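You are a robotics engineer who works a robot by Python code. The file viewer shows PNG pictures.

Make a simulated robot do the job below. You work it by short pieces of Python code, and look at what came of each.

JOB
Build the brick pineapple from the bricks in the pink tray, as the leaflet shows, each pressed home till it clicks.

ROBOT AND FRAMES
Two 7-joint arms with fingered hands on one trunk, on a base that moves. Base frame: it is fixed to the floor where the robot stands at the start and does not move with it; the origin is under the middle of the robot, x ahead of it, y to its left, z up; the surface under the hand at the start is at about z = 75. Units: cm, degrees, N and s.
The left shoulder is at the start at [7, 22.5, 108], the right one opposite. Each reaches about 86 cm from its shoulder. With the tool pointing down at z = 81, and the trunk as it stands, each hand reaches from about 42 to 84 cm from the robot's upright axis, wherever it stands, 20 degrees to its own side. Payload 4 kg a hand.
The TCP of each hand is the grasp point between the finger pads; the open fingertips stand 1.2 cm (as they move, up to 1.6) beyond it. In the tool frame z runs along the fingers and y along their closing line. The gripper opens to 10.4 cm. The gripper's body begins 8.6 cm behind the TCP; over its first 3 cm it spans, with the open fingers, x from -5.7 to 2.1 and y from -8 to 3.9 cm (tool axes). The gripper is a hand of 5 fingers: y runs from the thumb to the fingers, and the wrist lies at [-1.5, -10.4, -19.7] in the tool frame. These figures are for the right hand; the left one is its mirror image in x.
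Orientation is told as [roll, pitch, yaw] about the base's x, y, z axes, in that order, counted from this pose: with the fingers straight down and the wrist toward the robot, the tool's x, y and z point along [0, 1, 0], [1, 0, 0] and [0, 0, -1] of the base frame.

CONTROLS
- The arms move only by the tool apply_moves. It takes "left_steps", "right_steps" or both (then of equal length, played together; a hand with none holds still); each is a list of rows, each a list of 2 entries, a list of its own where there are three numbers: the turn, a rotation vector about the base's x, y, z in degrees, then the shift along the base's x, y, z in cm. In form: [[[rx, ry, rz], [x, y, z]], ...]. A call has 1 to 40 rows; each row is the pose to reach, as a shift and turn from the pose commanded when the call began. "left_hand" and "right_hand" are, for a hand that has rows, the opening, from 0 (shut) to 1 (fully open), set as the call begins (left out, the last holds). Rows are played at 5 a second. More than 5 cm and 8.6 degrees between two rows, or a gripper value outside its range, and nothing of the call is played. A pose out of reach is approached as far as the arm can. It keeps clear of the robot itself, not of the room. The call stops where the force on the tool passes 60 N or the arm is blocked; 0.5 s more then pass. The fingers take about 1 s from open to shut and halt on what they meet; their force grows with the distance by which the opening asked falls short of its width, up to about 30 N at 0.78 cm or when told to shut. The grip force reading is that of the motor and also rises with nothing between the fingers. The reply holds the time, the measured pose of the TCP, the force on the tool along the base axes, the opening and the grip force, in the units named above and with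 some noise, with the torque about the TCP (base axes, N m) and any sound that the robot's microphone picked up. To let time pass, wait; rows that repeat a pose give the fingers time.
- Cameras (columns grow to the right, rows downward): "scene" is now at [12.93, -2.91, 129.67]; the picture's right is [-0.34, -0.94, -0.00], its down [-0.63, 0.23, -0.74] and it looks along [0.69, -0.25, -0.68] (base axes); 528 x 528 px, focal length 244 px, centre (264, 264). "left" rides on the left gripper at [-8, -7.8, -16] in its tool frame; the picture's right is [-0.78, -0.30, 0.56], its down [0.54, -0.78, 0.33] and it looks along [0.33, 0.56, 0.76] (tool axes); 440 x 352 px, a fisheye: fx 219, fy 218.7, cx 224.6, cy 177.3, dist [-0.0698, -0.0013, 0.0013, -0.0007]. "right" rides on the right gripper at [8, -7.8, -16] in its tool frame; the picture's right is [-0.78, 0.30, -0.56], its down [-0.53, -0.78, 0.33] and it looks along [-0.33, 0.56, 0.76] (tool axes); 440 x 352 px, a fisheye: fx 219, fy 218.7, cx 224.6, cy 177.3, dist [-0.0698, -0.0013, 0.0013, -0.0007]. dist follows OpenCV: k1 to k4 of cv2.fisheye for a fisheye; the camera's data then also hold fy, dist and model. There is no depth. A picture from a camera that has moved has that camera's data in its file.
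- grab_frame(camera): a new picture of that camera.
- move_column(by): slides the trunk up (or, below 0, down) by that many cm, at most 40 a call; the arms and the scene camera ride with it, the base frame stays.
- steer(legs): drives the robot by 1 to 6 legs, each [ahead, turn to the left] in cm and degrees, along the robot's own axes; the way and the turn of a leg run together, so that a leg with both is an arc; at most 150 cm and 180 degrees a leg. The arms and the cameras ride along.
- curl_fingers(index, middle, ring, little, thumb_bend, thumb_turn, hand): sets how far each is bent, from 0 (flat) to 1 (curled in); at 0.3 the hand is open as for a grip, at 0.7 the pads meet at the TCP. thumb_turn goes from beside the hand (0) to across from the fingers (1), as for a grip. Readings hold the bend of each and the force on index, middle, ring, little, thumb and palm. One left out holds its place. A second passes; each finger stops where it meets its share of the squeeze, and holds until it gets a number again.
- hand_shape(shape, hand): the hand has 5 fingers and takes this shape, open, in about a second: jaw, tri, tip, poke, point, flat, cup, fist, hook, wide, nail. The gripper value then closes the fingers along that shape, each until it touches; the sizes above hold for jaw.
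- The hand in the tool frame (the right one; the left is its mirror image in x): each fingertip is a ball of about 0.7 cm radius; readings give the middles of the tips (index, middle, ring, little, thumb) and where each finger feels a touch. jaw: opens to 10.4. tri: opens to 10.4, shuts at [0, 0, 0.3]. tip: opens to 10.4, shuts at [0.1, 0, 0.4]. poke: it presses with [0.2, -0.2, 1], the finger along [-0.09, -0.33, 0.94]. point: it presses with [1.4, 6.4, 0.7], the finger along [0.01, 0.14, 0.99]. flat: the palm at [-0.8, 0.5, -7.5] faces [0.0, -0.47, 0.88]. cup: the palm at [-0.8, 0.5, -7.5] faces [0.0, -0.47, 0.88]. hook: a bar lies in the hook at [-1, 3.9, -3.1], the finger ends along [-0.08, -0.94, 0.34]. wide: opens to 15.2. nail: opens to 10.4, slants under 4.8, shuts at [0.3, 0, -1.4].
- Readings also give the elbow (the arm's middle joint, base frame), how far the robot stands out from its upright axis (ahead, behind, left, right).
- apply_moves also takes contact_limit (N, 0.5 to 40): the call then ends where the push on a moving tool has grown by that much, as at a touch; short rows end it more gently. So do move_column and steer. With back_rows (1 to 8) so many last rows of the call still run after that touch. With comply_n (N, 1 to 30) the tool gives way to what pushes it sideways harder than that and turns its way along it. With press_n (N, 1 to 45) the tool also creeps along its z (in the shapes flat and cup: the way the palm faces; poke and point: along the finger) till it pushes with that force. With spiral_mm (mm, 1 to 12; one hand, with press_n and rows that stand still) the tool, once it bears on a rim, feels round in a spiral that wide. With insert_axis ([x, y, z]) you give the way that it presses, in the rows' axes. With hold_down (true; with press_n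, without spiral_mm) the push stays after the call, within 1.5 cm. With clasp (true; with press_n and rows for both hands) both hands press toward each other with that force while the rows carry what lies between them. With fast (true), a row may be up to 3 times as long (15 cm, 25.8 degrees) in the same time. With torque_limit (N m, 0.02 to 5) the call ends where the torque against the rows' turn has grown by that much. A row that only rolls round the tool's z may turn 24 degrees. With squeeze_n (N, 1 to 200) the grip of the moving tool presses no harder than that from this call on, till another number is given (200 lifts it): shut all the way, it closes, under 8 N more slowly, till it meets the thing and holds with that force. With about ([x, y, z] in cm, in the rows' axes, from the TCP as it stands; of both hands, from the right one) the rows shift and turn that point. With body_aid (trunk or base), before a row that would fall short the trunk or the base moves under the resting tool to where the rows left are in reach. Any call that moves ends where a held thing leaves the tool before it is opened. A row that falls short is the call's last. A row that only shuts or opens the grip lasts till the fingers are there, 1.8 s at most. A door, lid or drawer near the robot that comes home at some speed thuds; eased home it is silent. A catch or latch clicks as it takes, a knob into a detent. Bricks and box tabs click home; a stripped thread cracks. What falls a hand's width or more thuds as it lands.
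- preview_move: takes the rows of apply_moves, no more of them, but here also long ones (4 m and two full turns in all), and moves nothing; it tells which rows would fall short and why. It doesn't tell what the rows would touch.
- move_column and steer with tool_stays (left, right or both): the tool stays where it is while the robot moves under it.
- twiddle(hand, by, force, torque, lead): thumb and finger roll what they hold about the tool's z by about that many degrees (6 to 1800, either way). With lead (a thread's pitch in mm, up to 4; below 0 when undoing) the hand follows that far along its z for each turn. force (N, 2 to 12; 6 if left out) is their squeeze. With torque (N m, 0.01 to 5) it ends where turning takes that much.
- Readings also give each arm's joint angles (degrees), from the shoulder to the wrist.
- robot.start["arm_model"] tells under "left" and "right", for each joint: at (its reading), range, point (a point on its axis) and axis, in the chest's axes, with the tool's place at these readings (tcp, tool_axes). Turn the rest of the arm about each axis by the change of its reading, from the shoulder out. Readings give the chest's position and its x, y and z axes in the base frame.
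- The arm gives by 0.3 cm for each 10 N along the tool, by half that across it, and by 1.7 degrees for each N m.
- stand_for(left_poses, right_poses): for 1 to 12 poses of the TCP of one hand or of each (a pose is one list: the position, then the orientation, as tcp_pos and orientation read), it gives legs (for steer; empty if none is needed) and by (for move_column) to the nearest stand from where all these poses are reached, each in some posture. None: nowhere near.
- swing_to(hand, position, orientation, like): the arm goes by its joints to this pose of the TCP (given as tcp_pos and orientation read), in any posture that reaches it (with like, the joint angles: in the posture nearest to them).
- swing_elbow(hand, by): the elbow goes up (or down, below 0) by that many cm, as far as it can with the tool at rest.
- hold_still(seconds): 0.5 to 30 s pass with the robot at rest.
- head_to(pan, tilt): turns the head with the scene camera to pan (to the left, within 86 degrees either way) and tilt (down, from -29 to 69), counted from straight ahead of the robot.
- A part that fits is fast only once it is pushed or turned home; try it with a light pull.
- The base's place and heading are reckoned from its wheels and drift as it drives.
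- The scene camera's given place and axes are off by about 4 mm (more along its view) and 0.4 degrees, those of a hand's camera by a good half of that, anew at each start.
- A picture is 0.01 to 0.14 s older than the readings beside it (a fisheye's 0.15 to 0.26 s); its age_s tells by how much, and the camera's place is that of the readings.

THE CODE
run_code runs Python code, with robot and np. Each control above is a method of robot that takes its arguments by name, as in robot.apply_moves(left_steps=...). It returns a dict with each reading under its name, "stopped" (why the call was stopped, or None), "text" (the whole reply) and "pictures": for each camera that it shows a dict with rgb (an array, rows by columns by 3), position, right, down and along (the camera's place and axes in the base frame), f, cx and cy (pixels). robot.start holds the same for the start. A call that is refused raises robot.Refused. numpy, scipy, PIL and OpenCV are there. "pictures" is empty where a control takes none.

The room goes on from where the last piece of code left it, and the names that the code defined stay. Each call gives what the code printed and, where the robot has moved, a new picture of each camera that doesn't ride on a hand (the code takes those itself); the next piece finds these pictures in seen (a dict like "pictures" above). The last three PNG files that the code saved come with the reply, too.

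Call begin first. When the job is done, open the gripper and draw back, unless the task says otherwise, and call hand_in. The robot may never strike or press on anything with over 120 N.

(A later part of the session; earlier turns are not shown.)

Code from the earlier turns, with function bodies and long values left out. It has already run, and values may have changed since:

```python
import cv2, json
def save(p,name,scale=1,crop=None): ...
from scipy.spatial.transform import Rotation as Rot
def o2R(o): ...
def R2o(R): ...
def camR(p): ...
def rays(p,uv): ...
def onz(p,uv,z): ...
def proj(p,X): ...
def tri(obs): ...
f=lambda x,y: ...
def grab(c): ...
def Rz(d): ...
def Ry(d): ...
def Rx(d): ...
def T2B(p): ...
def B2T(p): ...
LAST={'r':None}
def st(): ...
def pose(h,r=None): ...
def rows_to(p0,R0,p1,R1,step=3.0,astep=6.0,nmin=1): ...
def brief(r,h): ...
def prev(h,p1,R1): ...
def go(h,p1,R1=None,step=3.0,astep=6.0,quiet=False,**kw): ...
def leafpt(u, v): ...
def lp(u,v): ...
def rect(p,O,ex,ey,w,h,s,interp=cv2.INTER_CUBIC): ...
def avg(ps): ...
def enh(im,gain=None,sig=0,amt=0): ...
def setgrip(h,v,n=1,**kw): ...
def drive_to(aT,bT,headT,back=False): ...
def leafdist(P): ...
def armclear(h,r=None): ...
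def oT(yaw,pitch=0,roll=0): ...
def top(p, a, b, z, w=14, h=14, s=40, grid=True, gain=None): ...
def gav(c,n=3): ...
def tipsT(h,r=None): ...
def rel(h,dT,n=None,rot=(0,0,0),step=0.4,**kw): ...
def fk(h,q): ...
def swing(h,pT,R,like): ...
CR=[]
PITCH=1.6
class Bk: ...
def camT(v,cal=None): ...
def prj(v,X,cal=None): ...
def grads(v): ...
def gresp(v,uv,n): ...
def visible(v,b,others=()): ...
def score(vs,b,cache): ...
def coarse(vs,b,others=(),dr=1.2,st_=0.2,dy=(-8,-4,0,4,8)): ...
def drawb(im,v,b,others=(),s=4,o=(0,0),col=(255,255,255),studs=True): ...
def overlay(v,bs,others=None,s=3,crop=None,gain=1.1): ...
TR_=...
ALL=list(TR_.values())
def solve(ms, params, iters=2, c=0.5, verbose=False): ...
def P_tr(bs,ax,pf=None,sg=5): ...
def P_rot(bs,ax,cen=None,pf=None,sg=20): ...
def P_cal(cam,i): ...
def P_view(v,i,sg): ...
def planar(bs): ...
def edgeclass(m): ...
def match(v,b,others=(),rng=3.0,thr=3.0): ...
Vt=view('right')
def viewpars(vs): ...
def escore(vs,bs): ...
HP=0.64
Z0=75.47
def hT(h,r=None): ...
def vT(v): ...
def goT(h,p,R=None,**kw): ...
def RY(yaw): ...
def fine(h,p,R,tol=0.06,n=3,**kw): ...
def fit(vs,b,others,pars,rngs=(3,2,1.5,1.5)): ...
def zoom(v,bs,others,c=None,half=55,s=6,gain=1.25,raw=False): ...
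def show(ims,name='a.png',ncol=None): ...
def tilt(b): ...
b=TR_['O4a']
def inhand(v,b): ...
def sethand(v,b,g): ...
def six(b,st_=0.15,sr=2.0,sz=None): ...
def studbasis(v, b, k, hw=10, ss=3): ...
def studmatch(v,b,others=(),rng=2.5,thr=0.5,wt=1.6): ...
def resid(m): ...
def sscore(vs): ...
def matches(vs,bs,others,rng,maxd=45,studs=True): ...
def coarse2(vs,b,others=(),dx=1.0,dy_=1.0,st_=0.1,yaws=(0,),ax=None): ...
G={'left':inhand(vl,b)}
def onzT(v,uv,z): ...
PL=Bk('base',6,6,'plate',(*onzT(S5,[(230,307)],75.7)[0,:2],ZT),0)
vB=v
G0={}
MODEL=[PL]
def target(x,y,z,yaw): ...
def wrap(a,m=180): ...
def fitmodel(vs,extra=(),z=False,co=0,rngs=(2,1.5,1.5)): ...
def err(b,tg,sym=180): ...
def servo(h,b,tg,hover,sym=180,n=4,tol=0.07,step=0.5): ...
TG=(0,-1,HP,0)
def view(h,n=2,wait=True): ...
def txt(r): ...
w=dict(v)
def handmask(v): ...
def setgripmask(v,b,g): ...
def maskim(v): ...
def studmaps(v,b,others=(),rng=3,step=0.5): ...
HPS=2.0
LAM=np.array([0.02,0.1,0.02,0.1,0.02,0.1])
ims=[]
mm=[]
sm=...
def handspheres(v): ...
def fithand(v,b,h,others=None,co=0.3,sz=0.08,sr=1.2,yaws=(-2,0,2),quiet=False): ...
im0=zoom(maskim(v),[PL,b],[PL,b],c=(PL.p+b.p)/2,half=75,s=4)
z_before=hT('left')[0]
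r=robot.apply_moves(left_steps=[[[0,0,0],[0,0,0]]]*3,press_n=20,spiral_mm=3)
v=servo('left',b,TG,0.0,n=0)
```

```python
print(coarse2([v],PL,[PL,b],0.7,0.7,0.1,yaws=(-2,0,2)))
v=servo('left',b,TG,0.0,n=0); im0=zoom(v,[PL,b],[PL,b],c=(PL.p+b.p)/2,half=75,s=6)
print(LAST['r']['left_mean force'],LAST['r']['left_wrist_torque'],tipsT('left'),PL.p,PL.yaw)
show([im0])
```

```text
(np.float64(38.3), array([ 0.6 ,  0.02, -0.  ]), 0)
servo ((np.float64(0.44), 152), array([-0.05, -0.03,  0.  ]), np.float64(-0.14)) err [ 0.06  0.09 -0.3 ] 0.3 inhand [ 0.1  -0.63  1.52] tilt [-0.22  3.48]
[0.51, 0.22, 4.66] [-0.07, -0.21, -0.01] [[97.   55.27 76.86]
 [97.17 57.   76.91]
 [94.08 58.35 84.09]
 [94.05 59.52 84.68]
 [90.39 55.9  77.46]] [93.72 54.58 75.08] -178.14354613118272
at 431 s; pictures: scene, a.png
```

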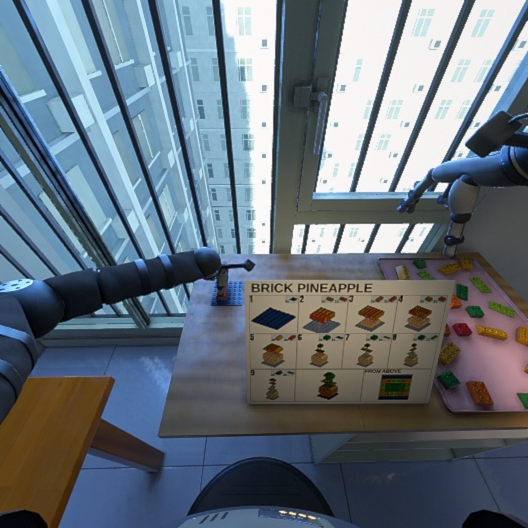

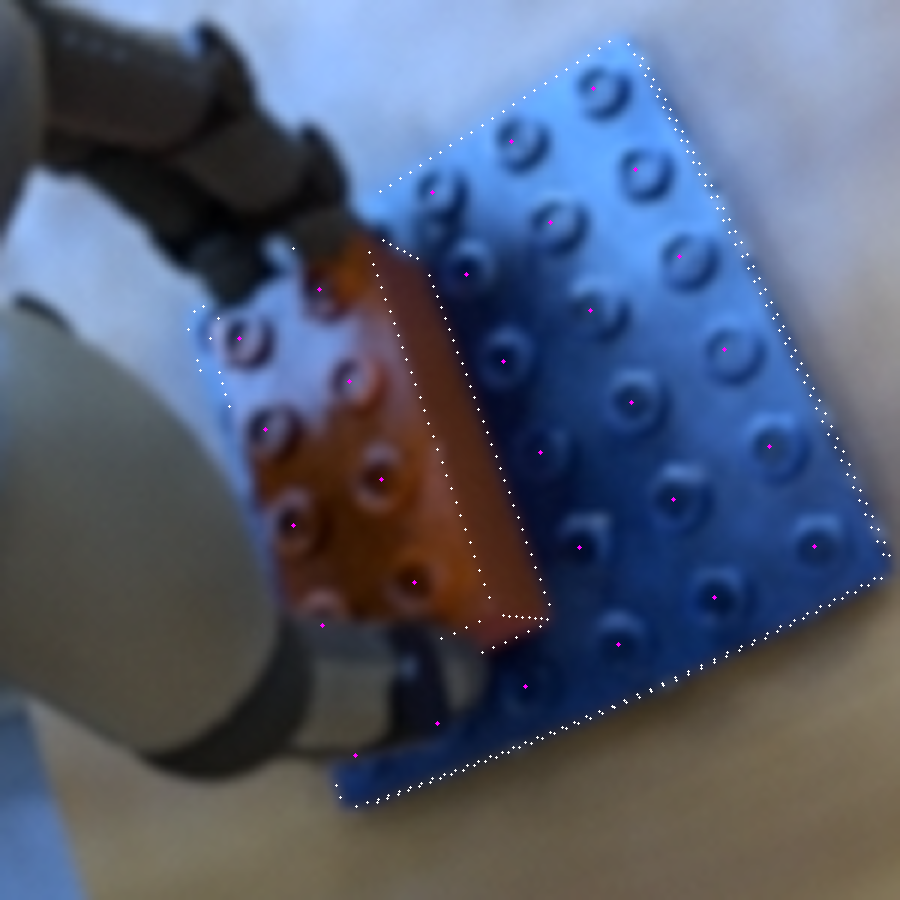

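```python
p,R=hT('left'); yawh=np.degrees(np.arctan2(R[1,1],R[0,1]))
rv=Rot.from_matrix(RY(yawh)@R.T).as_rotvec(degrees=True); print(rv)
r=rel('left',[0,0,0.1],n=4,rot=rv,about=list(map(float,T2B(b.p-p)))); brief(r,'left')
v=servo('left',b,TG,0.0,n=0)
def press(h,F,n=5,**kw):
    z0=hT(h)[0]
    r=robot.apply_moves(**{h+'_steps':[[[0,0,0],[0,0,0]]]*n},press_n=F,**kw); LAST['r']=r
    ex=[l for l in r['text'].split('\n') if not any(l.startswith(k) for k in ('left_','right_','trunk','robot x','stands','chest','head pan','left joints','right joints','t:'))]
    print('press',F,'d',hT(h)[0]-z0,'z',round(hT(h)[0][2],2),'F',r.get(h+'_mean force'),r[h+'_contact_force'],'o',r[h+'_orientation'],ex); return r,' '.join(ex)
for F in (8,14,20,26):
    r,ex=press('left',F,6)
    if 'click' in ex: break
v=servo('left',b,TG,0.0,n=0); show([zoom(v,[PL,b],[PL,b],c=(PL.p+b.p)/2,half=75,s=5)])
```

```text
[-1.25 -3.6   0.05]
left T [94.12 55.97 77.55] o [0.0, 0.6, -15.3] F [0.1, 0.0, 3.4] w 4.66 stop None {}
servo ((np.float64(0.32), 147), array([-0.01,  0.02,  0.  ]), np.float64(0.07)) err [ 0.04  0.08 -0.32] 0.6 inhand [ 0.14 -0.57  1.54] tilt [-0.48  1.32]
press 8 d [ 0.03  0.1  -0.19] z 77.35 F [0.88, -1.18, 6.27] [-0.4, -0.8, 8.0] o [0.0, 0.5, -15.3] []
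press 14 d [ 0.01 -0.03 -0.03] z 77.32 F [0.04, 0.27, 12.44] [0.5, 0.4, 13.2] o [-0.1, 0.2, -15.5] []
press 20 d [ 0.06 -0.11 -0.04] z 77.28 F [-1.63, 1.9, 17.8] [-1.6, 1.4, 20.1] o [-0.2, -0.1, -15.4] []
press 26 d [-0.05  0.03 -0.17] z 77.11 F [-2.16, 3.07, 24.15] [-2.3, 3.8, 25.5] o [-0.3, 0.0, -15.3] ['heard: click']
servo ((np.float64(0.21), 143), array([-0.05, -0.03,  0.  ]), np.float64(-0.37)) err [0.   0.   0.12] 0.1 inhand [ 0.27 -0.62  1.55] tilt [-0.69  0.46]
at 439 s; pictures: scene, a.png
```

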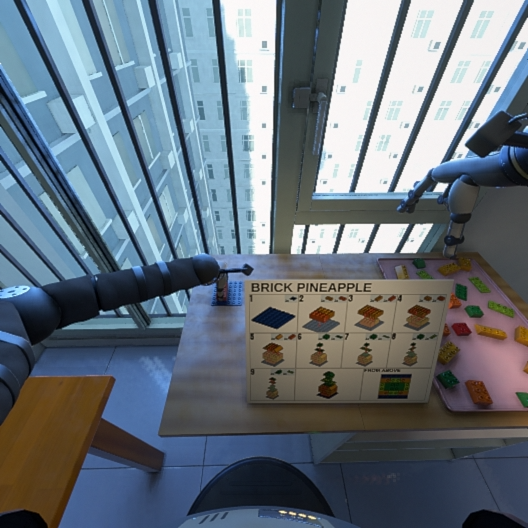

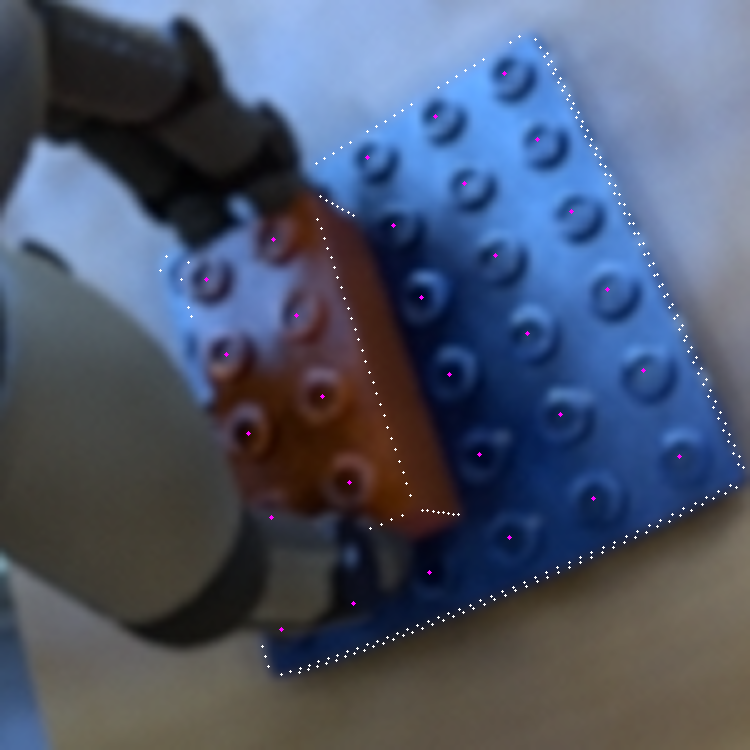

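```python
def attach(b,tg):
    p,y=target(*tg); b.p=p; b.R=Rz(y); b.tg=tg
    if b not in MODEL: MODEL.append(b)
    if b in ALL: ALL.remove(b)
attach(b,TG)
r=rel('left',[0,0,3],step=0.4); brief(r,'left')
v=view('left'); print(LAST['r']['left_mean force'],LAST['r']['left_finger forces'])
fithand(v,b,'left')
def sync(b):
    # put the whole model where its member b is
    Rb=b.R; y=wrap(b.yaw-PL.yaw-b.tg[3],360)
    RM=Rb@Rz(-b.tg[3]-(180 if abs(y)>90 else 0)); pM=b.p-RM@np.array([b.tg[0]*PITCH,b.tg[1]*PITCH,b.tg[2]])
    PL.p=pM; PL.R=RM
    for x in MODEL[1:]: x.p=PL.W(np.array([[x.tg[0]*PITCH,x.tg[1]*PITCH,x.tg[2]]]))[0]; x.R=RM@Rz(x.tg[3])
sync(b); print(PL.p,tilt(PL))
show([zoom(v,MODEL,MODEL,c=(PL.p+b.p)/2,half=75,s=5)])
```

```text
left T [94.15 56.06 78.51] o [0.0, 0.3, -15.4] F [0.1, -0.2, -1.1] w 4.65 stop None {}
[-0.07, -0.03, -0.55] [10.6, 10.7, 0.0, 0.0, 21.3, 0.1]
inhand (np.float64(0.18), 91) [ 0.18 -0.57  1.55] tilt [0.13 0.5 ] yaw 1.44
[93.54 54.58 76.33] [0.13 0.5 ]
at 442 s; pictures: scene, a.png
```

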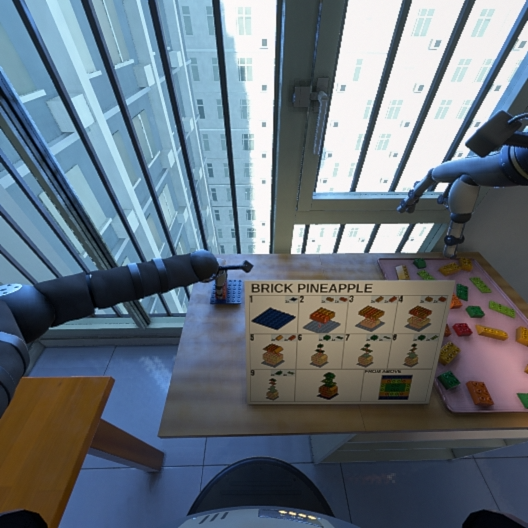

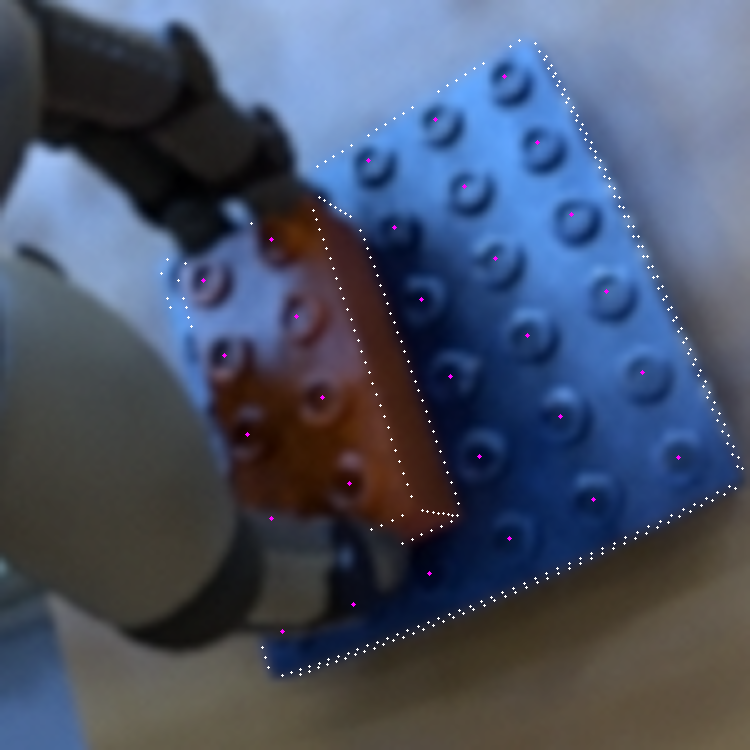

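```python
goT('left',np.array([92,59,86.]),RY(0),step=2,quiet=True); armclear('left')
goT('left',np.array([88,62,102.]),RY(0),step=2.5,quiet=True); armclear('left')
goT('left',np.array([80,62,112.]),RY(0),step=2.5,quiet=True); armclear('left')
r=robot.move_column(by=6); r=st(); print(r['chest position'],hT('left')[0],hT('right')[0],r['left_width'],r['left_mean force'])
r=robot.steer(legs=[[-12,0]])
r=drive_to(20,-21,0); r=st(); print(r['left_width'],r['left_mean force'],hT('left')[0],hT('right')[0])
```

```text
left elbow [ 63.48  85.18 109.68] wrist [ 81.57  60.34 105.62] forearm-leaf 15.4 cam-leaf 8.7 hand-leaf 15.3 q [74.8, 40.2, -88.7, 98.2, 43.2, -65.7, 67.3]
left elbow [ 60.91  89.15 116.84] wrist [ 77.63  63.53 121.81] forearm-leaf 26.6 cam-leaf 18.6 hand-leaf 19.0 q [89.1, 49.3, -80.2, 110.6, 60.7, -80.4, 60.9]
left elbow [ 58.76  91.06 121.47] wrist [ 69.56  63.63 131.51] forearm-leaf 35.4 cam-leaf 27.8 hand-leaf 19.2 q [101.9, 53.2, -73.4, 121.2, 75.6, -93.9, 64.7]
[43.79, 29.98, 122.4] [ 79.97  62.23 117.89] [ 77.7   16.17 120.2 ] 4.65 [0.3, 0.06, -0.25]
[[0, -90.43403294779026], [63.68597850085209, 0], [0, 89.63403294779027]]
at T [ 19.31 -21.41] -1.6999999999999993 None [55.3, 27.0, 54.7, 60.1]
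4.72 [0.07, 0.36, -0.67] [ 68.51  -4.16 117.95] [ 64.33 -50.15 120.16]
at 472 s; pictures: scene
```

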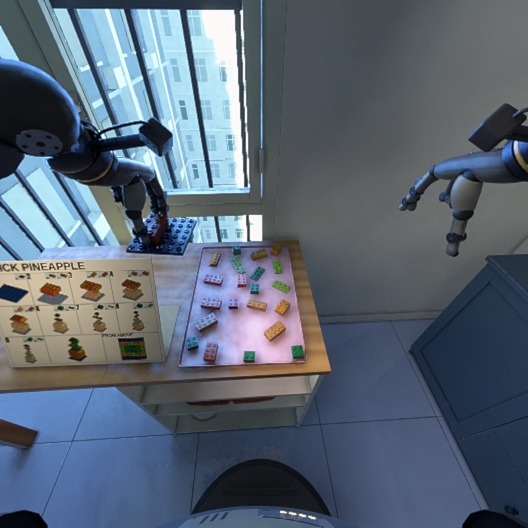

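```python
LEAF=dict(BL=np.array([62.3,46.0,75.3]),BR=np.array([62.1,3.3,75.3]),TL=np.array([77.1,45.7,101.6]))
RIM=np.array([[59.9,-1.2,76.3],[60.2,-36.0,76.3],[109.8,-35.6,76.3],[109.6,-0.7,76.3]])
def sview(n=3):
    s=gav('scene',n); s['cam']='scene'; return s
def applyT(bs,dyaw,d,c):
    global RIM
    Q=Rz(dyaw)
    for x in bs: x.p=c+Q@(x.p-c)+d; x.R=Q@x.R
    for k in LEAF: LEAF[k]=c+Q@(LEAF[k]-c)+d
    RIM=c+(RIM-c)@Q.T+d
def register(s,bs,dr=4,yaws=np.arange(-4,4.1,1)):
    c=np.array([84,-18,Z0]); best=(-1,)
    P=[];Nn=[]
    for x in bs:
        ok,uv,n=visible(s,x,bs); P.append(x.W(x.P[ok])[::3]);Nn.append(n[ok][::3])
    P=np.vstack(P);Nn=np.vstack(Nn); g=np.arange(-dr,dr+.01,0.25); D=np.array([(x,y,0) for x in g for y in g])
    for y in yaws:
        Pq=c+(P-c)@Rz(y).T; U=prj(s,(Pq[:,None]+D[None]).reshape(-1,3)).reshape(len(P),len(D),2)
        S=np.sqrt(np.linalg.norm(gresp(s,U,Nn),axis=2)).mean(0)
        if S.max()>best[0]: best=(S.max(),D[S.argmax()],y)
    applyT(bs,best[2],best[1],c); print(best)
    refine([s],bs)
def refine(vs,bs,occ=None,rngs=(1.5,1.5,1)):
    x=bs[0]; p0=x.p.copy(); y0=x.yaw; c=np.array([84,-18,Z0])
    for rng in rngs: sres=solve(matches(vs,bs,occ or bs,rng,40,studs=False),[P_tr(bs,(1,0,0)),P_tr(bs,(0,1,0)),P_rot(bs,(0,0,1))],2)
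    dy=wrap(x.yaw-y0,360); d=x.p-(c+Rz(dy)@(p0-c)); applyT([],dy,d,c); print('refine',sres[:2],d,round(dy,2))
S6=sview(); register(S6,ALL)
im=overlay(S6,ALL,s=6,crop=(160,225,340,385))
for q in prj(S6,RIM): cv2.circle(im,(int((q[0]+.5-160)*6),int((q[1]+.5-225)*6)),4,(0,255,0),-1)
show([im]); print(LEAF, TR_['Y4a'].p,TR_['Y4a'].yaw)
```

```text
(np.float64(5.738864760364762), array([0.5, 0.5, 0. ]), np.float64(0.0))
refine (np.float64(0.2966655082926342), 2039) [ 0.01 -0.12  0.  ] 0.28
{'BL': array([62.49, 46.28, 75.3 ]), 'BR': array([62.5 ,  3.58, 75.3 ]), 'TL': array([ 77.29,  46.05, 101.6 ])} [ 70.49 -27.35  75.47] -52.103816483427735
at 472 s; pictures: a.png
```

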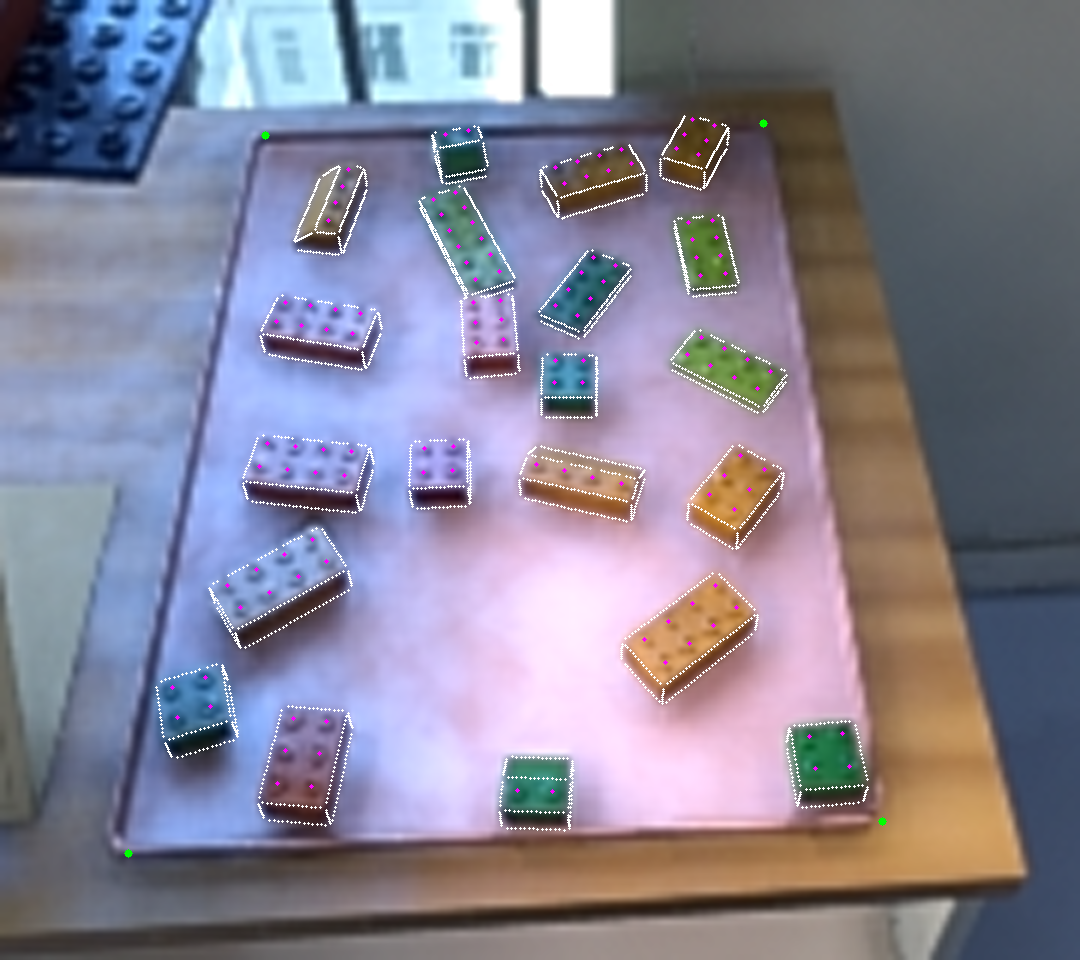

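```python
robot.move_column(by=-9); st()
goT('right',np.array([66,-50,102.]),RY(10),quiet=True)
goT('left',np.array([68,-13,100.]),RY(-10),quiet=True,step=2.5); armclear('left')
goT('left',np.array([71.8,-15.7,82.]),RY(-10),quiet=True,step=2); armclear('left')
v=view('left'); fithand(v,b,'left'); sync(b); print(PL.p,PL.yaw,tilt(PL))
refine([v],ALL,ALL+MODEL,(2,1.5))
d=np.array([71.4,-17.3,Z0+2.8])-PL.p; print(d)
r=rel('left',d,step=0.6)
v=view('left'); fithand(v,b,'left'); sync(b); print(PL.p,PL.yaw,tilt(PL))
show([overlay(v,ALL+MODEL,s=3,crop=(120,30,440,350))])
```

```text
left elbow [ 53.08  20.62 114.96] wrist [ 58.    -9.7  119.85] forearm-leaf 26.8 cam-leaf 32.8 hand-leaf 18.0 q [92.4, 42.1, -80.1, 124.7, 62.4, -87.8, 73.2]
left elbow [ 54.26  17.   105.73] wrist [ 61.71 -12.46 101.61] forearm-leaf 17.5 cam-leaf 27.9 hand-leaf 18.0 q [74.4, 35.6, -93.3, 112.3, 37.2, -73.1, 77.3]
inhand (np.float64(0.19), 89) [ 0.19 -0.52  1.57] tilt [ 0.93 -0.09] yaw -12.3
[ 70.97 -16.79  79.83] 167.7003560026001 [ 0.93 -0.09]
refine (np.float64(0.4490778217654093), 1022) [0.05 0.01 0.  ] -0.06
[ 0.43 -0.51 -1.56]
inhand (np.float64(0.22), 87) [ 0.18 -0.53  1.56] tilt [ 0.86 -0.08] yaw -12.36
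[ 71.33 -17.39  78.19] 167.6422755725226 [ 0.86 -0.08]
at 482 s; pictures: scene, a.png
```

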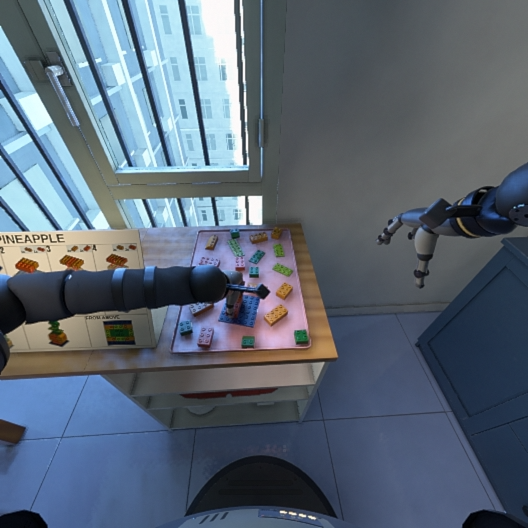

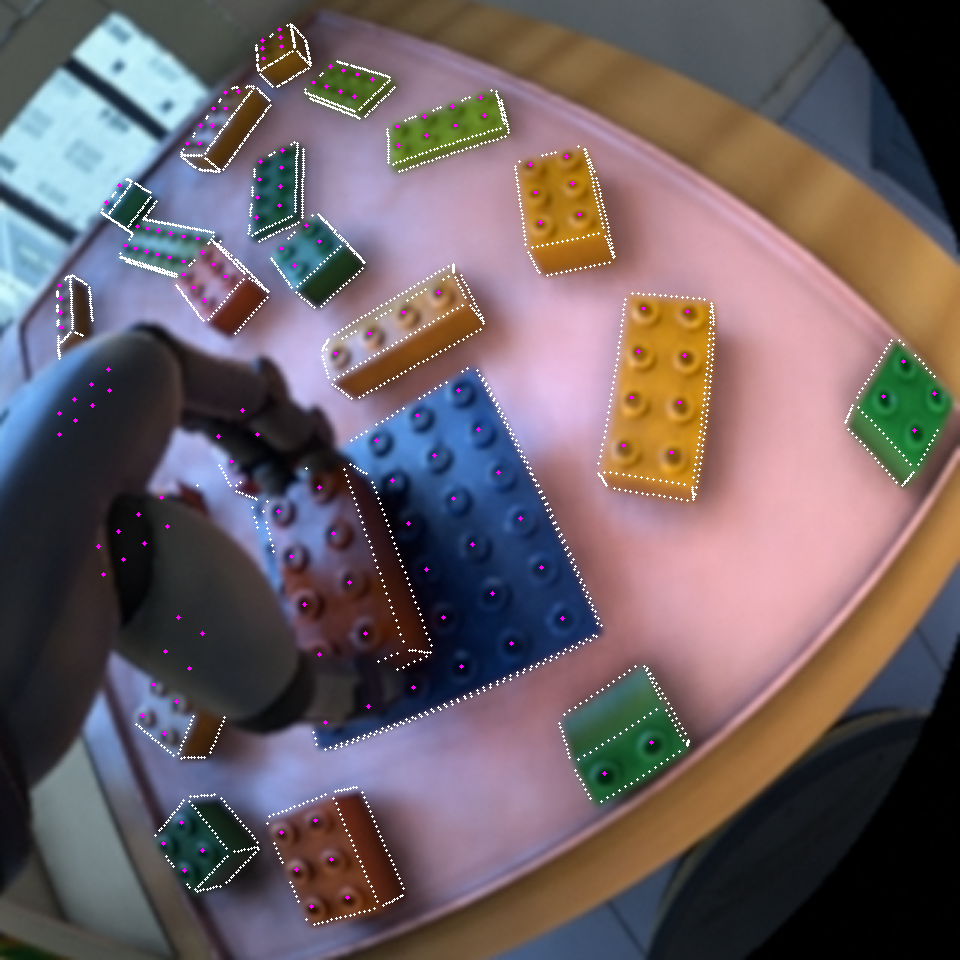

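```python
r=rel('left',[0,0,-2.2],step=0.5,contact_limit=3); brief(r,'left')
r,ex=press('left',3,5)
r=setgrip('left',0.77,5); brief(r,'left')
r=rel('left',[0,0,6],step=1)
v=view('left'); 
def level(z=Z0):
    y=PL.yaw; PL.R=Rz(y); PL.p[2]=z
    for x in MODEL[1:]: x.p=PL.W(np.array([[x.tg[0]*PITCH,x.tg[1]*PITCH,x.tg[2]]]))[0]; x.R=PL.R@Rz(x.tg[3])
level(); print(fitmodel([v],ALL,rngs=(3,2,1.5,1.5)),PL.p,PL.yaw)
print(fitmodel([v],ALL,z=True),PL.p,PL.yaw); level(); fitmodel([v],ALL)
show([zoom(v,MODEL,MODEL,c=PL.p,half=70,s=5)])
```

```text
left T [ 72.25 -16.15  78.3 ] o [0.4, 0.1, -29.2] F [-0.6, -0.3, 0.2] w 4.72 stop None {}
press 3 d [ 0.01 -0.04 -0.6 ] z 77.7 F [0.16, -0.15, 1.08] [0.5, 0.4, 2.8] o [0.4, -0.2, -29.1] []
left T [ 72.3  -16.25  77.88] o [0.4, -0.3, -29.1] F [-0.6, -0.4, -1.1] w 8.19 stop None {}
((np.float64(0.29), 342), array([ 0.32, -0.16,  0.  ]), np.float64(0.91)) [ 71.65 -17.55  75.47] 168.5556282769067
((np.float64(0.29), 345), array([-0.03, -0.02,  0.1 ]), np.float64(-0.04)) [ 71.62 -17.57  75.57] 168.520224453993
at 490 s; pictures: scene, a.png
```

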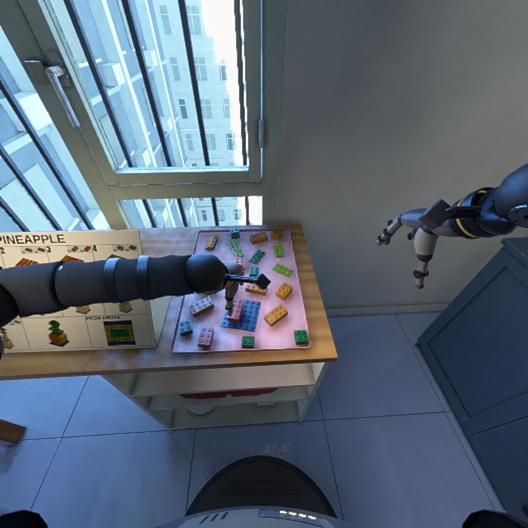

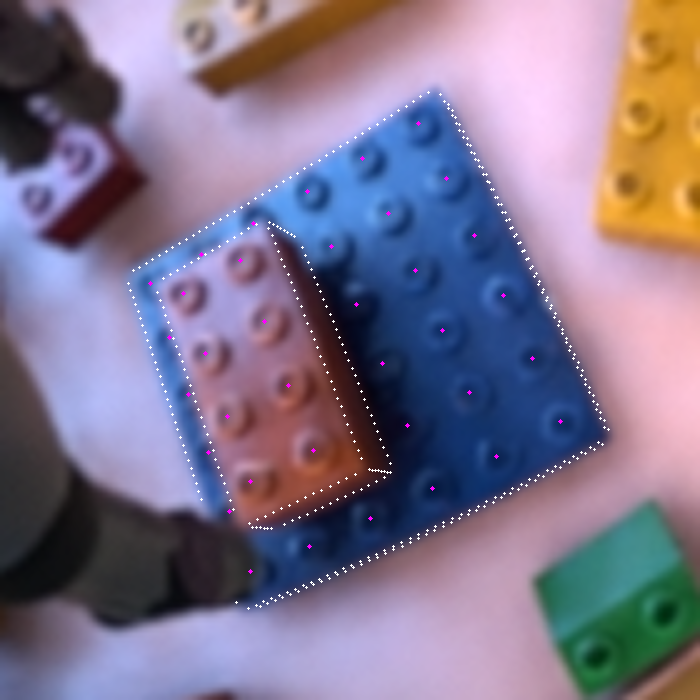

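```python
def sdf(b,P):
    q=(P-b.p)@b.R; hh=(b.h+0.38)/2; d=np.abs(q-[0,0,hh])-[b.nx*.8,b.ny*.8,hh]
    return np.linalg.norm(np.maximum(d,0),axis=1)+np.minimum(d.max(1),0)
def handbody(h,tips):
    S=handspheres(dict(tips=np.array(tips,float),cam=h)); sx=1 if h=='right' else -1
    ex=[(x*sx,y,-10.6,2.0) for x in (-3.7,-1.8,0.1) for y in (-6,-3.4,-0.8,1.9)]
    ex+=[(-1.5*sx,-4-6.4*u,-13-6.7*u,4.2) for u in np.linspace(0,1,5)]
    ex+=[((8-7*u)*sx,-8.5-1.5*u,-17.5-u,3.0-u*1.2) for u in np.linspace(0,1,5)]
    return np.vstack([S,ex])
def tipsfor(h,shape,w):
    sx=1 if h=='right' else -1; y=w/2+0.75
    cur=[(-0.9*sx,-0.4,-4.7),(-2.5*sx,-0.6,-5.5),(-3.6*sx,-0.8,-6.2)]
    if shape=='tri': return [(0.86*sx,y,0.4),(-0.86*sx,y,0.4)]+cur[1:]+[(0,-y,0.3)]
    if shape=='tip': return [(0,y,0.4)]+cur+[(0,-y,0.3)]
    if shape=='poke': return [(0.25*sx,0.1,0.35)]+cur+[(0.7*sx,-0.24,-4.1)]
def clearance(h,p,R,tips,skip=(),n=3):
    S=handbody(h,tips); P=p+S[:,:3]@R.T; out=[(round(float((sdf(x,P)-S[:,3]).min()),2),x.name) for x in ALL+MODEL if x not in skip]
    out.append((round(float((leafdist(P)-S[:,3]).min()),2),'leaflet'))
    rp=np.vstack([RIM[i]+(RIM[(i+1)%4]-RIM[i])*np.linspace(0,1,200)[:,None] for i in range(4)]); rp=np.vstack([rp,rp-[0,0,0.5]])
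    out.append((round(float((np.linalg.norm(P[:,None]-rp[None],axis=2).min(1)-S[:,3]).min()-0.2),2),'rim'))
    return sorted(out)[:n]
def mtop(): return max(x.p[2]+x.h for x in MODEL)+0.4
def yawof(R): return np.degrees(np.arctan2(R[1,1],R[0,1]))
def transit(h,p,R,zsafe=None,step=2.5):
    zs=max(mtop()+4.2,83) if zsafe is None else zsafe
    p0,R0=hT(h)
    if p0[2]<zs-0.3: r=goT(h,np.array([p0[0],p0[1],zs]),R0,quiet=True,step=1.5); assert not r['stopped']
    dy=wrap(yawof(R)-yawof(R0),360); mid=50 if h=='right' else -50
    dy=(wrap(yawof(R)-mid,360)-wrap(yawof(R0)-mid,360))
    zz=max(zs,p[2])
    if abs(dy)>120: r=goT(h,np.array([(p0[0]+p[0])/2,(p0[1]+p[1])/2,max(zz,p0[2])]),RY(yawof(R0)+dy/2),quiet=True,step=step,astep=7)
    r=goT(h,np.array([p[0],p[1],zz]),R,quiet=True,step=step,astep=7); assert not r['stopped']
    e=np.linalg.norm(hT(h)[0]-[p[0],p[1],zz]); assert e<1.0,('fell short',e)
    if zz>p[2]+0.1: r=goT(h,p,R,quiet=True,step=1.5); assert not r['stopped']
def reach(h,p,R):
    p0,R0=hT(h); mid=50 if h=='right' else -50
    dy=(wrap(yawof(R)-mid,360)-wrap(yawof(R0)-mid,360)); zs=max(mtop()+4.2,83,p[2])
    W=[(np.array([(p0[0]+p[0])/2,(p0[1]+p[1])/2,max(zs,p0[2])]),RY(yawof(R0)+dy/2)),(np.array([p[0],p[1],zs]),R),(p,R)]
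    rows=[[list(map(float,T2B(Rot.from_matrix(Rq@R0.T).as_rotvec(degrees=True)))),list(map(float,T2B(pq-p0)))] for pq,Rq in W]
    return robot.preview_move(**{h+'_steps':rows})['text'].split('\n')[0]
SHAPE={'left':'tri','right':'tri'}
def shape(h,s):
    if SHAPE[h]!=s: robot.hand_shape(shape=s,hand=h); SHAPE[h]=s; st()
def opento(h,w,n=4):
    r=setgrip(h,min(1,w/10.4),n); t=np.array(r[h+'_fingertips']); return round(t[0,1]-t[4,1]-1.5,2)
def gripw(b,R): return float(np.abs(R[:,1]@b.R[:,:2])@np.array([b.nx,b.ny])*PITCH)
def pickplan(h,b,yaw,off=(0,0),dz=1.6,sh='tri',gap=1.4):
    yaw=yaw+wrap(b.yaw-yaw,90); R=RY(yaw); w=gripw(b,R); p=b.p+R[:,0]*off[0]+R[:,1]*off[1]+[0,0,dz]
    return yaw,R,w,p
def check(h,b,yaw,**k):
    yaw,R,w,p=pickplan(h,b,yaw,**k); print(b.name,h,round(yaw),'w',round(w,1),clearance(h,p,R,tipsfor(h,k.get('sh','tri'),w+k.get('gap',1.4)),[b]),reach(h,p,R))
def pick(h,b,yaw,off=(0,0),dz=1.6,sq=20,sh='tri',gap=1.4,lift=3.5):
    yaw,R,w,p=pickplan(h,b,yaw,off,dz,sh,gap)
    shape(h,sh); transit(h,p+[0,0,3.6],R); wo=opento(h,w+gap); 
    v=view(h); p0=b.p.copy(); s=fit([v],b,ALL+MODEL,planar([b])); print('look',s,b.p-p0,round(b.yaw,1),'open',wo)
    assert s and s[0]<0.6 and np.linalg.norm(b.p-p0)<0.6
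    yaw,R,w,p=pickplan(h,b,yaw,off,dz,sh,gap)
    pv,Rv=vT(v); rv=Rot.from_matrix(R@Rv.T).as_rotvec(degrees=True); d=p-pv
    r=rel(h,[d[0],d[1],-1.2],rot=rv,n=3); r=rel(h,[0,0,d[2]+1.2],step=0.35,contact_limit=3)
    if r['stopped'] or r[h+'_contact_force'][2]>3: brief(r,h); raise RuntimeError('touched on the way down')
    r=setgrip(h,max(0,(w-2.3)/10.4),7,squeeze_n=sq)
    v1=view(h); t=v1['tips']; cy=(t[0,1]+t[4,1])/2; pv,Rv=vT(v1)
    b.p=b.p+Rv[:,1]*(cy-0.1-(b.p-pv)@Rv[:,1]); b.R=Rz(yawof(Rv)+wrap(b.yaw-yawof(Rv),360)-wrap(b.yaw-yawof(Rv),90)); setgripmask(v1,b,inhand(v1,b))
    coarse2([v1],b,ALL+MODEL,0.4,0.4,0.1,yaws=(-3,0,3)); s=fit([v1],b,ALL+MODEL,planar([b]),(2,1.5,1.5)); G[h]=G0[h]=inhand(v1,b)
    print('gripped',s,G[h][0],'yaw off',round(wrap(b.yaw-yawof(Rv),90),1),'w',LAST['r'][h+'_width'],LAST['r'][h+'_finger forces'])
    im1=zoom(v1,[b],[b],s=4)
    r=rel(h,[0,0,lift],step=0.7); 
    if r['stopped']: print(r['stopped'])
    v2=view(h); fithand(v2,b,h); 
    if b in ALL: ALL.remove(b)
    return [im1,zoom(v2,[b],[b],s=4)]
for nm,hh,yw in [('Y4a','left',-52),('Y4a','right',-52),('Y4a','right',128),('Y4b','right',123),('Y4b','right',33),('O4b','right',81),('O4c','right',77),('Y4c','right',111),('Y4c','right',21),('Y4c','left',-69)]: check(hh,TR_[nm],yw)
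b=TR_['Y4a']; ims=pick('left',b,-52); armclear('left'); show(ims)
```

```text
Y4a left -52 w 6.4 [(1.11, 'Y3a'), (1.31, 'base'), (3.06, 'rim')] every row is in reach
Y4a right -52 w 6.4 [(1.11, 'Y3a'), (1.31, 'base'), (3.06, 'rim')] right hand would fall short: row 2, 3 (row 2: the arm would meet the other arm; short by 1.3 cm and 2.0 degrees; another posture of the arm reaches the last pose; with body_aid the robot looks for a place from which the rows are in reach)
Y4a right 128 w 6.4 [(0.68, 'base'), (1.99, 'Y3a'), (2.56, 'GSa')] every row is in reach
Y4b right 123 w 6.4 [(0.24, 'rim'), (0.94, 'G2a'), (1.74, 'O4b')] right hand would fall short: row 2, 3 (row 2: the arm would meet the robot's body; short by 0.4 cm and 1.0 degrees; the last pose is in reach with the trunk moved by -10.0 cm; with body_aid the robot looks for a place from which the rows are in reach)
Y4b right 33 w 3.2 [(1.45, 'O4b'), (2.16, 'rim'), (3.61, 'G2a')] right hand would fall short: row 2, 3 (row 2: the arm would meet the other arm; short by 11.2 cm and 5.0 degrees; the last pose is in reach with the trunk moved by -15.0 cm; with body_aid the robot looks for a place from which the rows are in reach)
O4b right 81 w 6.4 [(0.23, 'R2'), (0.57, 'rim'), (3.39, 'base')] right hand would fall short: row 3 (row 3: the arm would meet the robot's body; short by 0.4 cm and 0.0 degrees; the last pose is in reach with the trunk moved by -5.0 cm; with body_aid the robot looks for a place from which the rows are in reach)
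O4c right 77 w 6.4 [(0.28, 'rim'), (3.14, 'O3b'), (3.52, 'YSb')] right hand would fall short: row 2, 3 (row 2: the arm is stretched; short by 8.7 cm and 9.0 degrees; no clear posture reaches the last pose from here; it does with the base 20.0 cm ahead and 0.0 to the left and the trunk moved by -15.0; with body_aid the robot looks for a place from which the rows are in reach)
Y4c right 111 w 6.4 [(-0.43, 'Y3b'), (2.53, 'L6'), (2.62, 'GSb')] right hand would fall short: row 2, 3 (row 2: the arm is stretched; short by 21.7 cm and 36.0 degrees; no clear posture reaches the last pose from here; it does with the base 30.0 cm ahead and 0.0 to the left; with body_aid the robot looks for a place from which the rows are in reach)
Y4c right 21 w 3.2 [(1.49, 'rim'), (2.91, 'GP'), (2.96, 'Y3b')] right hand would fall short: row 2, 3 (row 2: the arm is stretched; short by 10.8 cm and 2.0 degrees; no clear posture reaches the last pose from here; it does with the base 20.0 cm ahead and 0.0 to the left; with body_aid the robot looks for a place from which the rows are in reach)
Y4c left -69 w 6.4 [(-0.74, 'Y3b'), (2.3, 'rim'), (2.71, 'L6')] left hand would fall short: row 2, 3 (row 2: the arm is stretched; short by 10.7 cm and 19.0 degrees; no clear posture reaches the last pose from here; it does with the base 20.0 cm ahead and 0.0 to the left; with body_aid the robot looks for a place from which the rows are in reach)
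look (np.float64(0.21), 145) [0.01 0.04 0.  ] -52.2 open 7.91
gripped (np.float64(0.22), 97) [ 0.09 -0.58  1.54] yaw off -0.3 w 4.61 [9.2, 8.9, 0.0, 0.0, 18.5, 0.1]
inhand (np.float64(0.1), 94) [ 0.14 -0.58  1.52] tilt [0.32 0.28] yaw -52.8
left elbow [ 57.06  11.43 105.94] wrist [ 65.34 -17.97 100.19] forearm-leaf 16.2 cam-leaf 32.1 hand-leaf 23.5 q [76.0, 24.1, -96.3, 98.6, 54.5, -47.8, 35.4]
at 502 s; pictures: scene, a.png
```

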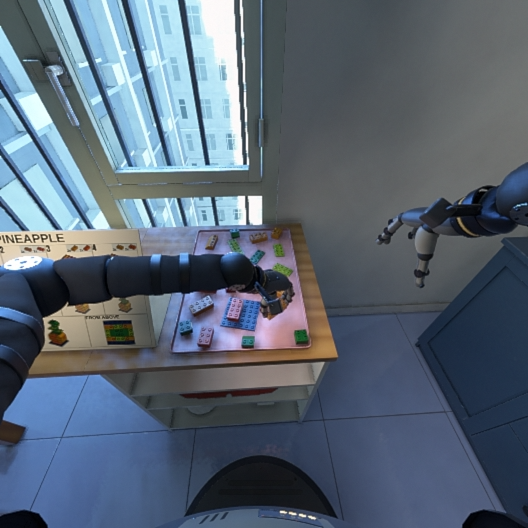

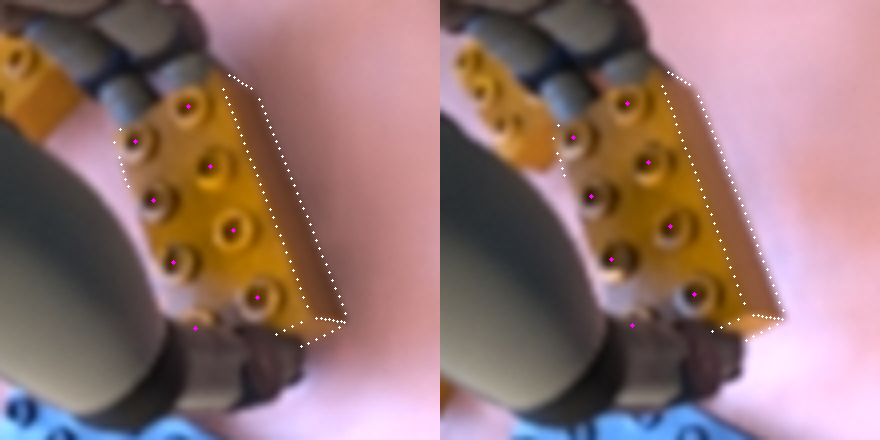

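```python
def servo(h,b,tg,hover,off=(0,0),sym=180,n=3,tol=0.06,step=0.4,co=0.3,ztol=0.15):
    for i in range(n+1):
        v=view(h); sb=fithand(v,b,h,[b]+[x for x in MODEL if x.p[2]+x.h>b.p[2]+0.1],co=co,quiet=True); s=fitmodel([v],[b]+ALL,rngs=(2.5,1.5,1.5)); e,ey=err(b,tg,sym)
        print('servo m',s[0],s[1][:2],s[2],'| b',sb,G[h][0],'tilt',tilt(b),'| err(model)',e@PL.R,round(ey,1))
        e=e+PL.R@np.array([off[0],off[1],0])
        if i==n or (np.linalg.norm(e[:2])<tol and abs(ey)<0.7 and abs(e[2]+hover)<ztol): break
        assert s[0] and s[0][0]<0.7 and sb[0]<0.7
        p,R=vT(v); Q=Rz(ey); d=e+[0,0,hover]+(Q@(p-b.p)-(p-b.p))
        rv=Rot.from_matrix(RY(yawof(R)+ey)@R.T).as_rotvec(degrees=True)
        if np.linalg.norm(rv[:2])<0.6: rv[:2]=0
        r=rel(h,d,rot=rv,n=max(2,int(np.ceil(np.linalg.norm(d)/step)),int(abs(ey)/3)+1),contact_limit=3)
        if r['stopped']: print(r['stopped']); v=view(h); break
    return v
def carry(h,b,tg,yaw,hover=3.0,off=(0,0),zsafe=None):
    pt,yt=target(*tg); g=G[h]; R0=hT(h)[1]; yb=np.degrees(np.arctan2(*(R0@g[1])[1::-1,0]))
    rely=yb-yawof(R0); yh=yaw+wrap(yt-rely-yaw,180); R=RY(yh)
    p=pt+PL.R@np.array([off[0],off[1],0])+[0,0,hover]-R@g[0]
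    transit(h,p,R,zsafe); return yh
def mview(v,b=None,half=70,s=5):
    bs=MODEL+([b] if b is not None and b not in MODEL else []); c=b.p if b is not None else PL.p+[0,0,(mtop()-Z0)*0.7]
    return zoom(v,bs,bs,c=c,half=half,s=s)
TG=(0,1,HP,0)
carry('left',b,TG,-10,3.0,(0,0.25))
v=servo('left',b,TG,2.7,(0,0.25),n=1,tol=0.1); im0=mview(v,b)
v=servo('left',b,TG,0.7,(0,0.2),n=1)
v=servo('left',b,TG,0.65,(0,0.03),n=2)
show([im0,mview(v,b)])
```

```text
servo m (np.float64(0.25), 139) [-0.05 -0.13] 0.04 | b (np.float64(0.31), 92) [ 0.03 -0.62  1.44] tilt [-1.01  1.06] | err(model) [ 0.06 -0.32 -3.  ] -0.1
servo m (np.float64(0.27), 136) [-0.07  0.04] 0.04 | b (np.float64(0.31), 94) [ 0.02 -0.61  1.44] tilt [-1.12  0.93] | err(model) [-0.   -0.29 -2.75] 0.1
servo m (np.float64(0.23), 136) [0.   0.01] 0.02 | b (np.float64(0.29), 94) [ 0.02 -0.62  1.44] tilt [-1.06  0.95] | err(model) [-0.   -0.28 -2.75] 0.1
servo m (np.float64(0.32), 131) [0.12 0.14] -0.13 | b (np.float64(0.31), 94) [ 0.02 -0.61  1.45] tilt [-1.05  0.89] | err(model) [-0.02 -0.28 -0.62] 0.1
servo m (np.float64(0.3), 134) [-0.    0.01] -0.01 | b (np.float64(0.3), 93) [ 0.02 -0.61  1.45] tilt [-1.11  0.87] | err(model) [-0.01 -0.28 -0.63] 0.1
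servo m (np.float64(0.22), 120) [-0.01  0.02] 0.08 | b (np.float64(0.3), 93) [ 0.02 -0.6   1.44] tilt [-1.08  0.84] | err(model) [-0.01 -0.08 -0.73] 0.1
at 512 s; pictures: scene, a.png
```

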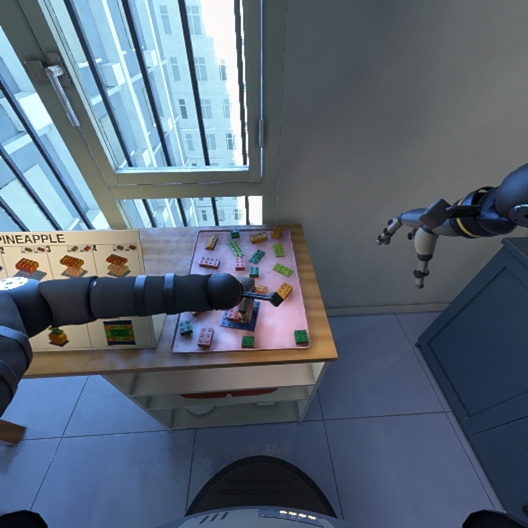

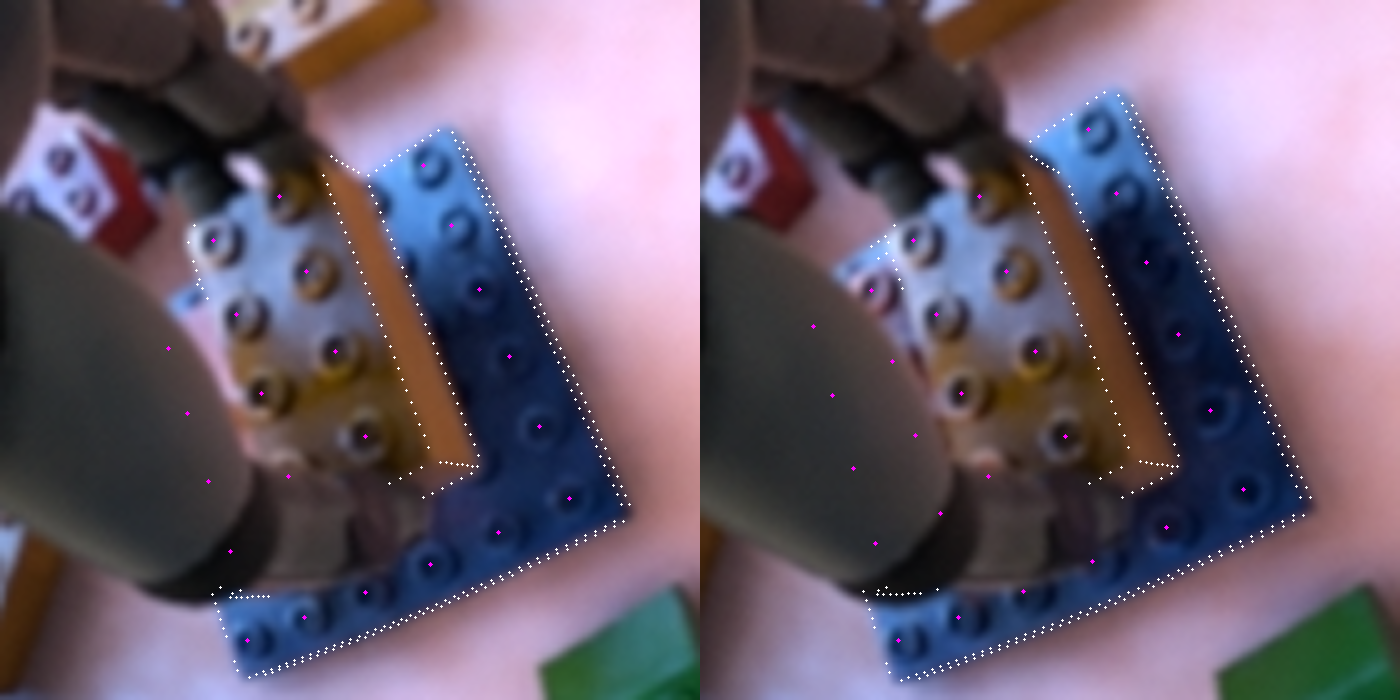

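```python
def seat(h,b,tg,Fs=(12,20,27,32),sym=180,lim=0.2):
    r,ex=press(h,4,6)
    v=servo(h,b,tg,0,sym=sym,n=0); e,ey=err(b,tg,sym)
    if 'click' in ex: return True,v
    if np.linalg.norm(e[:2])>lim or e[2]<-0.65: print('NOT ALIGNED'); return False,v
    ok=False
    for F in Fs:
        r,ex=press(h,F,6)
        if 'click' in ex: ok=True; break
        if r['stopped']: break
    v=servo(h,b,tg,0,sym=sym,n=0); return ok,v
ok,v=seat('left',b,TG); print(ok); show([mview(v,b)])
```

```text
press 4 d [ 0.02  0.05 -0.32] z 77.97 F [0.86, -0.4, 2.49] [1.3, -0.5, 3.6] o [-0.3, 0.0, -30.6] []
servo m (np.float64(0.27), 120) [0.21 0.03] 0.19 | b (np.float64(0.24), 92) [ 0.06 -0.51  1.41] tilt [-0.76  0.07] | err(model) [-0.05 -0.12 -0.43] 0.1
press 12 d [ 0.17 -0.12 -0.4 ] z 77.57 F [1.77, -0.76, 7.78] [1.6, -0.3, 13.4] o [-0.4, 0.0, -30.6] []
press 20 d [-0.12 -0.13 -0.46] z 77.11 F [-0.24, -0.71, 15.59] [-2.2, -0.6, 21.3] o [-0.4, -1.7, -30.7] []
press 27 d [ 0.2   0.02 -0.28] z 76.83 F [1.75, -1.33, 24.0] [0.6, 1.5, 23.2] o [-1.3, -0.5, -30.5] ['heard: pop']
press 32 d [-0.23 -0.25  0.14] z 76.97 F [-2.3, -0.33, 30.28] [0.1, -2.6, 24.8] o [-0.8, -0.6, -31.1] []
servo m (np.float64(0.43), 110) [-0.02  0.02] 1.57 | b (np.float64(1.11), 48) [ 0.36 -0.19  1.52] tilt [-1.31 -0.63] | err(model) [ 0.35 -0.31  0.64] 2.9
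False
at 522 s; pictures: scene, a.png
```

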